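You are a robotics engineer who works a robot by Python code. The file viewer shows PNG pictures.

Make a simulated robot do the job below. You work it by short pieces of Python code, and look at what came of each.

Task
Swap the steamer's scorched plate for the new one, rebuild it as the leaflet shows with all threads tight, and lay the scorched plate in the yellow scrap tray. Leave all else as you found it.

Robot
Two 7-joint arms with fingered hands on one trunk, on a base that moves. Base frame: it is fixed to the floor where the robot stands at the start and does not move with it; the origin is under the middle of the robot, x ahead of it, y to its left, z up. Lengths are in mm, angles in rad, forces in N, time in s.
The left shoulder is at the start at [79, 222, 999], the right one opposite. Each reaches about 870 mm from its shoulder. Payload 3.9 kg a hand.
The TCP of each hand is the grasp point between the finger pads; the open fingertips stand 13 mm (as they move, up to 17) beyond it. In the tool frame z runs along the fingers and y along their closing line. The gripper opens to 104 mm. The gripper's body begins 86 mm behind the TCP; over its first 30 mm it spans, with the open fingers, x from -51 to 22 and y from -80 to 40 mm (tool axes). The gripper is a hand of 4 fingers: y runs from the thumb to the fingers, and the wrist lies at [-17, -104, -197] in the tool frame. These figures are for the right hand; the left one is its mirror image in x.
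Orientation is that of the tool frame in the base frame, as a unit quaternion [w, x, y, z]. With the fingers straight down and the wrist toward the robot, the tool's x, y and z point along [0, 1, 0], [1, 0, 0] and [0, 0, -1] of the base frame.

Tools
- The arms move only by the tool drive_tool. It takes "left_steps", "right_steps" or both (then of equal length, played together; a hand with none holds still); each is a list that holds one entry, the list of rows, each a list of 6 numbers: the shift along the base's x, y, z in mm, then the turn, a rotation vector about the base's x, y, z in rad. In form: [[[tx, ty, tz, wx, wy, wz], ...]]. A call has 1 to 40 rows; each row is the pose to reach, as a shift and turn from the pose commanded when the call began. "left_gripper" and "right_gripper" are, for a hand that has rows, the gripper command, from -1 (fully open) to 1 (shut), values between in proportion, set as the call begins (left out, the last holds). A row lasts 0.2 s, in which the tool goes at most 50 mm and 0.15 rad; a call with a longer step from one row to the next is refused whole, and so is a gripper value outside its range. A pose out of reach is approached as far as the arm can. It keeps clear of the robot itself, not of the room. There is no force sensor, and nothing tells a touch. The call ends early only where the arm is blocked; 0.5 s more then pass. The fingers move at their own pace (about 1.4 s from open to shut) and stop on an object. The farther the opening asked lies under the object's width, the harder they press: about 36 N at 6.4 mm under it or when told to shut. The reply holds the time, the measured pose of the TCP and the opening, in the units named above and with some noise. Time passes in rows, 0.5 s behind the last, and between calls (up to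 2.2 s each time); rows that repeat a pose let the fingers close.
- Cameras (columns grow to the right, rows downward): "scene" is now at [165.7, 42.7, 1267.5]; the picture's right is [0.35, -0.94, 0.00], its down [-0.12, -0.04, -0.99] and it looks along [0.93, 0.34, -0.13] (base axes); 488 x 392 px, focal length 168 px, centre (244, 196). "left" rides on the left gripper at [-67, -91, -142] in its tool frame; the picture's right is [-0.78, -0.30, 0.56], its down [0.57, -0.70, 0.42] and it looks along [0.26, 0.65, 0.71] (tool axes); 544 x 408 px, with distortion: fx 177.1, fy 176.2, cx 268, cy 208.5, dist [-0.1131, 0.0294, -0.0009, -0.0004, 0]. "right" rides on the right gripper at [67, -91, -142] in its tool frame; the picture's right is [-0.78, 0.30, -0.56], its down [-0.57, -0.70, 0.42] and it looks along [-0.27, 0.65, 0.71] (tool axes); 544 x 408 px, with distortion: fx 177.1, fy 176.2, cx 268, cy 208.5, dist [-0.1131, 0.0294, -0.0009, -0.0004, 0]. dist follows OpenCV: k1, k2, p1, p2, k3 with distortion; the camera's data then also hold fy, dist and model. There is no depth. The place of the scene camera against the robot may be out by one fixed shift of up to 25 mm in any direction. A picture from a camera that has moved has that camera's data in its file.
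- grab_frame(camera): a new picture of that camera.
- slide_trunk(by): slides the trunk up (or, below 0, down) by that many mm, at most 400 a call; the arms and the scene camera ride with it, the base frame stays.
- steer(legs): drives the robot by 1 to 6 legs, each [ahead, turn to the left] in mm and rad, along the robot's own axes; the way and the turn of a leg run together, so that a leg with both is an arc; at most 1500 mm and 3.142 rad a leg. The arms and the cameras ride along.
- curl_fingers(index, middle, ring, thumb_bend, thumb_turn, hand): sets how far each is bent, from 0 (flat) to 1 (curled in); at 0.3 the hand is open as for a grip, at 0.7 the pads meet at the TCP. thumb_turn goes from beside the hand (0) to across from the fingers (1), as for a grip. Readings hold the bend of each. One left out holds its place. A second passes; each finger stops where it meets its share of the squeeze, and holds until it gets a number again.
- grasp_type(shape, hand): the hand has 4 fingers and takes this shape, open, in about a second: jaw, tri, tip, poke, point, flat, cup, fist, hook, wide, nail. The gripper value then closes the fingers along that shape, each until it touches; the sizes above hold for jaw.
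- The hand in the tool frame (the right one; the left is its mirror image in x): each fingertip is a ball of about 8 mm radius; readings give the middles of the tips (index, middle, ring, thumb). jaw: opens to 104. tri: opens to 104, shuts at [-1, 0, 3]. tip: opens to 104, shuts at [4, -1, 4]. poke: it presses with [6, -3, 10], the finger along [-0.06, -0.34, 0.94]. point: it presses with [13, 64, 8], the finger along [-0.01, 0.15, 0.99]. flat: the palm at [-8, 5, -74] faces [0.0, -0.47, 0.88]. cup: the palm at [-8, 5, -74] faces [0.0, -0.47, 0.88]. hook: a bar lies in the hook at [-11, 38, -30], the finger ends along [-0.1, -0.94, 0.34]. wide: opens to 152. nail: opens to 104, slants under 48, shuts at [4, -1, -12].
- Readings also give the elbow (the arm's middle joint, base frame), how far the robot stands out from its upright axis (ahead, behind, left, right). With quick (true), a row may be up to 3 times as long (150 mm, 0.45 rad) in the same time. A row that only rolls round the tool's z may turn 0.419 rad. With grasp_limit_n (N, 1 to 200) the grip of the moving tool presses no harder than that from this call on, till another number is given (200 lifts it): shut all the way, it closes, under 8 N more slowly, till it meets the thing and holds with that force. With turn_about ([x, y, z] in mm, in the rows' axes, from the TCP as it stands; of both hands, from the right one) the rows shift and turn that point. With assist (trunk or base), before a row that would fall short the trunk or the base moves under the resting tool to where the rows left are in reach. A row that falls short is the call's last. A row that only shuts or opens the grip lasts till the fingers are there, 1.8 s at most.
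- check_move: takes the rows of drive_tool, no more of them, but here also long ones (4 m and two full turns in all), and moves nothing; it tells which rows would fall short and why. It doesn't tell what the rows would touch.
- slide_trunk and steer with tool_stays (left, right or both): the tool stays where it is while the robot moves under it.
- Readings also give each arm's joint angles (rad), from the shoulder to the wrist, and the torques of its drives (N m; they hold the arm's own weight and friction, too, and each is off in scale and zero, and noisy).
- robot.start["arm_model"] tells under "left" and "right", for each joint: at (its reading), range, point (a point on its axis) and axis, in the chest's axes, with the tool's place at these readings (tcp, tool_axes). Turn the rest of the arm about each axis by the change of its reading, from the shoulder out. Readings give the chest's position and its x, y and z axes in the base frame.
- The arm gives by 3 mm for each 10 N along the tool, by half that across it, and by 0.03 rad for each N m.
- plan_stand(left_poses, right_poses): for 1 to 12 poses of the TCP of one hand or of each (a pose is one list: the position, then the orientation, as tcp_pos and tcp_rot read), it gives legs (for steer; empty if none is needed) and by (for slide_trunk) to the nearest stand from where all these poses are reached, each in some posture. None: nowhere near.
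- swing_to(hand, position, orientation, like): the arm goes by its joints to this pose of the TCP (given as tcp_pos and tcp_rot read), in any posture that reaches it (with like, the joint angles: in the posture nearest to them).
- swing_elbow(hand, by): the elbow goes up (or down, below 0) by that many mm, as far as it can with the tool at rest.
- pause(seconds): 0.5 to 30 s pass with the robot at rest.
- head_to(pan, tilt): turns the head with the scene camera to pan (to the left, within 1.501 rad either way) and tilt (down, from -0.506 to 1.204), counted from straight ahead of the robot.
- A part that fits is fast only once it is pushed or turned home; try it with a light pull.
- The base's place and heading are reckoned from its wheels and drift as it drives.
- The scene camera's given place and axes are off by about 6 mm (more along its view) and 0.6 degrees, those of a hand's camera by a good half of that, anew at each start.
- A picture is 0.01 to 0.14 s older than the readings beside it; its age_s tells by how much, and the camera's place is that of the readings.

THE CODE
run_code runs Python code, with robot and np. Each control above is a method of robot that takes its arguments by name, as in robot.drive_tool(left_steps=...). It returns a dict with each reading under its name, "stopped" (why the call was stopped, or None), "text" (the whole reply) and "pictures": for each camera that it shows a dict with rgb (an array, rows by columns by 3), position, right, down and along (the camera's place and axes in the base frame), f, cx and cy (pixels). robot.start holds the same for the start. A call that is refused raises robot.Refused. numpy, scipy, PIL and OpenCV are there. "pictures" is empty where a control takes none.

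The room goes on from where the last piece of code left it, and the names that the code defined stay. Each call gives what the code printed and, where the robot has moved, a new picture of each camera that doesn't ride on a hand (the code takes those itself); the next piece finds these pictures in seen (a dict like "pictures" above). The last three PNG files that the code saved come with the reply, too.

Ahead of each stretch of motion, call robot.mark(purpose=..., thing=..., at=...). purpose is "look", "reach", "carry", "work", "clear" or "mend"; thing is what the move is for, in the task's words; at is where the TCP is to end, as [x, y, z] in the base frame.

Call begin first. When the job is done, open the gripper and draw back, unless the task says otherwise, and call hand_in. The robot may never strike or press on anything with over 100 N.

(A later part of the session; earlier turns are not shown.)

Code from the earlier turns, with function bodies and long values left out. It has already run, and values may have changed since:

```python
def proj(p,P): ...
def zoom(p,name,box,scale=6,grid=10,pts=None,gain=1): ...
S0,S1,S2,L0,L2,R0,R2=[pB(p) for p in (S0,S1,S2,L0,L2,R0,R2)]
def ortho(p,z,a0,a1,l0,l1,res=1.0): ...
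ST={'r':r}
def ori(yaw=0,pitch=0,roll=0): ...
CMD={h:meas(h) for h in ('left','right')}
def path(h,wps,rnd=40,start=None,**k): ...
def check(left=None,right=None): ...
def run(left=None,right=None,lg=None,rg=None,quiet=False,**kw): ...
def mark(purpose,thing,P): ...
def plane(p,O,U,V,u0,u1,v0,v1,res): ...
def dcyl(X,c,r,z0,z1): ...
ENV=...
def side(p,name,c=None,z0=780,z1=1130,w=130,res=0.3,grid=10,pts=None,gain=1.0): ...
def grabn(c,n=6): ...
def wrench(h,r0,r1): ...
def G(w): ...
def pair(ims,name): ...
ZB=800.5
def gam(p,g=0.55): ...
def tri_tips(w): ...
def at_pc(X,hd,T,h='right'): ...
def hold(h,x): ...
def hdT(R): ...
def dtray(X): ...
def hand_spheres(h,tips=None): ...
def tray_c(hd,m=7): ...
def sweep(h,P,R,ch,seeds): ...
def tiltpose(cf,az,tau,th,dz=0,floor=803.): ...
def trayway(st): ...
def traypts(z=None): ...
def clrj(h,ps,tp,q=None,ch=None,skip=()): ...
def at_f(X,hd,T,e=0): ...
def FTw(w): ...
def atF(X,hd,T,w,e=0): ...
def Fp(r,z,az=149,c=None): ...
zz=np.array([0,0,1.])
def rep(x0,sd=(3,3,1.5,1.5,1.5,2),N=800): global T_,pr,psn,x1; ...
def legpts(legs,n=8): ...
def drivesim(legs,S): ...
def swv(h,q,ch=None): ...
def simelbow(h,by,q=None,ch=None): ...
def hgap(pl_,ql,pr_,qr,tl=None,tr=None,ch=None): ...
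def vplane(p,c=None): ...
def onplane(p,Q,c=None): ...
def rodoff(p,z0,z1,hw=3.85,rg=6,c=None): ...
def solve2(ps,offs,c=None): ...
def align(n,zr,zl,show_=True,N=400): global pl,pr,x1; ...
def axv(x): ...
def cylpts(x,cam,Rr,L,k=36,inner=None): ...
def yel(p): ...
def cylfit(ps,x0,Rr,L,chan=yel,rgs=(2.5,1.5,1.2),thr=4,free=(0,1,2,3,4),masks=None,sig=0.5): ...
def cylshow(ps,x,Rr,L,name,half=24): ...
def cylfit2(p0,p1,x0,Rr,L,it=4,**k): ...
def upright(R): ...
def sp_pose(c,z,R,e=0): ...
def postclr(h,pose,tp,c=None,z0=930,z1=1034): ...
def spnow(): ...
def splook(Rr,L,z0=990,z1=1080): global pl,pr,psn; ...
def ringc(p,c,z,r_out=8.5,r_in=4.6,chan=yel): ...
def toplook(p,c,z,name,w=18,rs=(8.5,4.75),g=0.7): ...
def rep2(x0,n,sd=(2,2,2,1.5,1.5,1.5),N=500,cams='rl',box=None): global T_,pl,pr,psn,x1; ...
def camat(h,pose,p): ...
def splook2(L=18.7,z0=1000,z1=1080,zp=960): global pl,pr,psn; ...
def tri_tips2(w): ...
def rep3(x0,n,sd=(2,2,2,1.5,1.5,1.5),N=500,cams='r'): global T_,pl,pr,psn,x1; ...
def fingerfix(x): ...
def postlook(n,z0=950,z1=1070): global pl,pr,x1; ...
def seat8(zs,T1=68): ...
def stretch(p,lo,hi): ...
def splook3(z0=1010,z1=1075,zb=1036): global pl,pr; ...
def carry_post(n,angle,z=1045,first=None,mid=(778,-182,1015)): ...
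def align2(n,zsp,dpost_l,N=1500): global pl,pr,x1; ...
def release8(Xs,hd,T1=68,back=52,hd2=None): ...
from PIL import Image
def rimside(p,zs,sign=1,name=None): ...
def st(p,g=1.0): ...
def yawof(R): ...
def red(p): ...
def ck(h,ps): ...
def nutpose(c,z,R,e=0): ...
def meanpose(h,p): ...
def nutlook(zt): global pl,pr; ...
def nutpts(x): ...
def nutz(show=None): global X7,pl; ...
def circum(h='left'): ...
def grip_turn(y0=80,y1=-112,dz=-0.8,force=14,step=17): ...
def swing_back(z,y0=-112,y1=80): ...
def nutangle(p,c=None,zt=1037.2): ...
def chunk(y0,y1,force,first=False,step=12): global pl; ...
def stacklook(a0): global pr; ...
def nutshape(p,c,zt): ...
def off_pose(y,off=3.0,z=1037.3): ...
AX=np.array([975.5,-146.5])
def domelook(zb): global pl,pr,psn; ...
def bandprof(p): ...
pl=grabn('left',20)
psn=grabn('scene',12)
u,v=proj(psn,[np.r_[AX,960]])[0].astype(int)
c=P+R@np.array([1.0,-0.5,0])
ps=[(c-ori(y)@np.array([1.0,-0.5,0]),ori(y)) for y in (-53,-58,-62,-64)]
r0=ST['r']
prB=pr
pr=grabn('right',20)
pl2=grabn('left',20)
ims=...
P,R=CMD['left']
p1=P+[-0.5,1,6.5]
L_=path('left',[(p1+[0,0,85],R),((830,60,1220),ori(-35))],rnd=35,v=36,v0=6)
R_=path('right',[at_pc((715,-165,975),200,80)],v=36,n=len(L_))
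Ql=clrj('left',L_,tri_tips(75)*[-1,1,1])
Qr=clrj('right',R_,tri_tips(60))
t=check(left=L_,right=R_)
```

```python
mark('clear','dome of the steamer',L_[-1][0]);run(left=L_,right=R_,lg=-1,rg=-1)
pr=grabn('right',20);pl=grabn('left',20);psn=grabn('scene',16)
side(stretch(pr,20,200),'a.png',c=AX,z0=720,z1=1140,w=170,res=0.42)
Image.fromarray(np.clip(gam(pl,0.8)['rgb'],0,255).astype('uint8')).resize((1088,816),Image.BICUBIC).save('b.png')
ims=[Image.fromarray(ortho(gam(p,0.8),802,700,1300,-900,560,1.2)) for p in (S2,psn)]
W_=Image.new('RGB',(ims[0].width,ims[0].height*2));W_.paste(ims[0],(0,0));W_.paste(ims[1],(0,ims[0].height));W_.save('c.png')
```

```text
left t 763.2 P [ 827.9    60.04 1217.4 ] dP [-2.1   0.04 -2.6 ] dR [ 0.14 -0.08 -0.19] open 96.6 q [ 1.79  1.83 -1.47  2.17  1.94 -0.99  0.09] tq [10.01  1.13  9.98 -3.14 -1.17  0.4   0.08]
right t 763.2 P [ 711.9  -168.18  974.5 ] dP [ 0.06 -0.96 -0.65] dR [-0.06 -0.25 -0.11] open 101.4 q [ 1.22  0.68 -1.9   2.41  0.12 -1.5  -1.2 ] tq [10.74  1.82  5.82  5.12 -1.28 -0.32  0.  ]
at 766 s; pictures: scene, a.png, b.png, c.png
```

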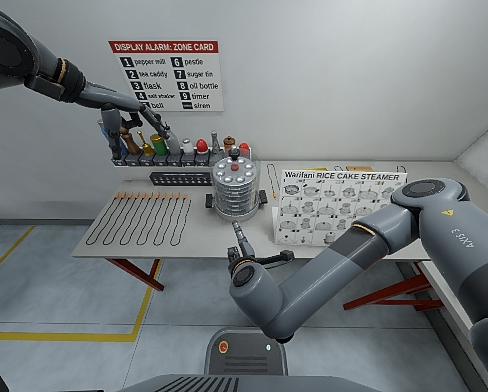

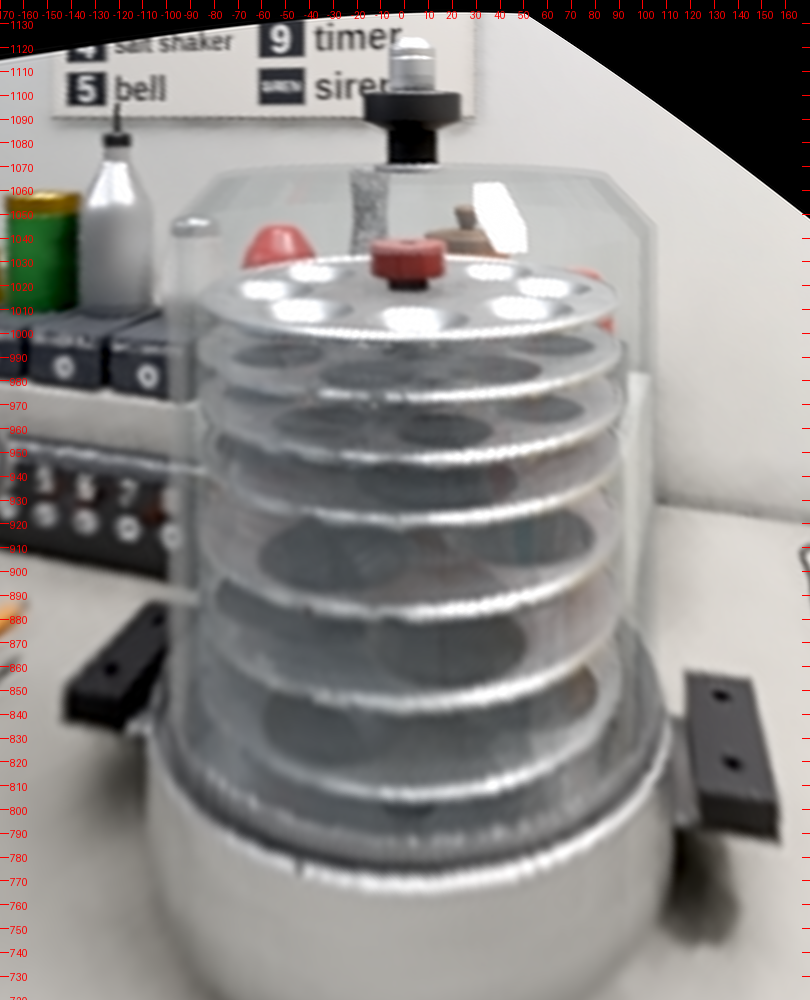

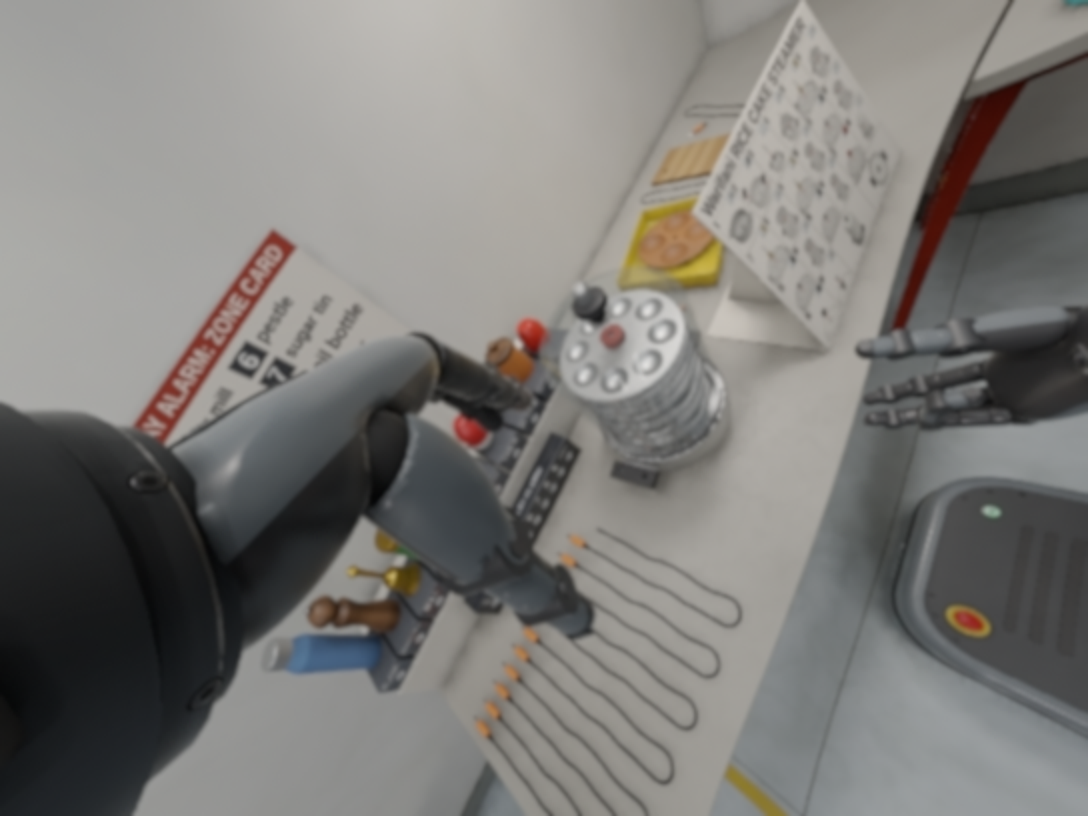

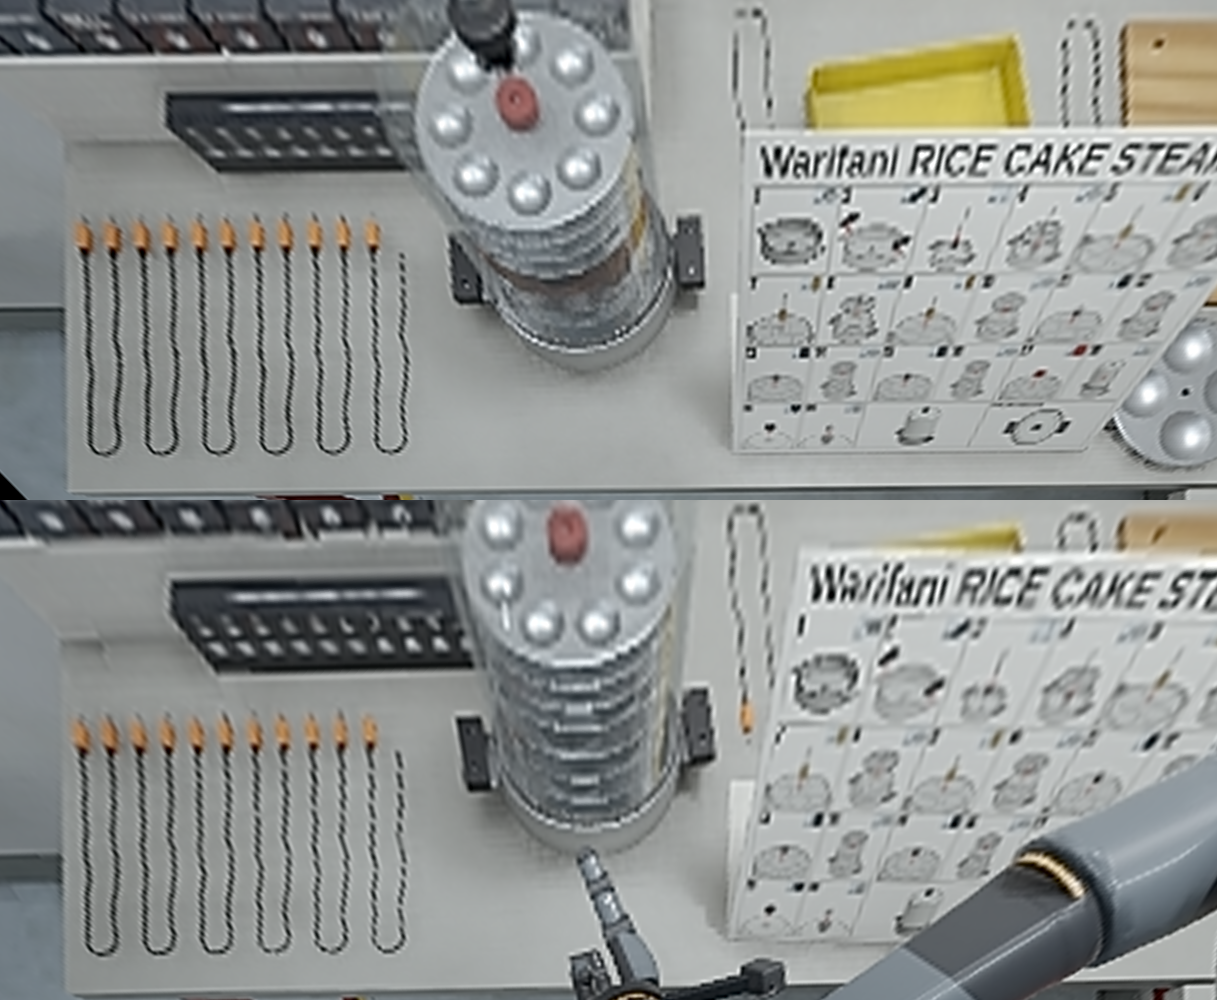

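Request:
hand_in()

```text
Handed in.
```

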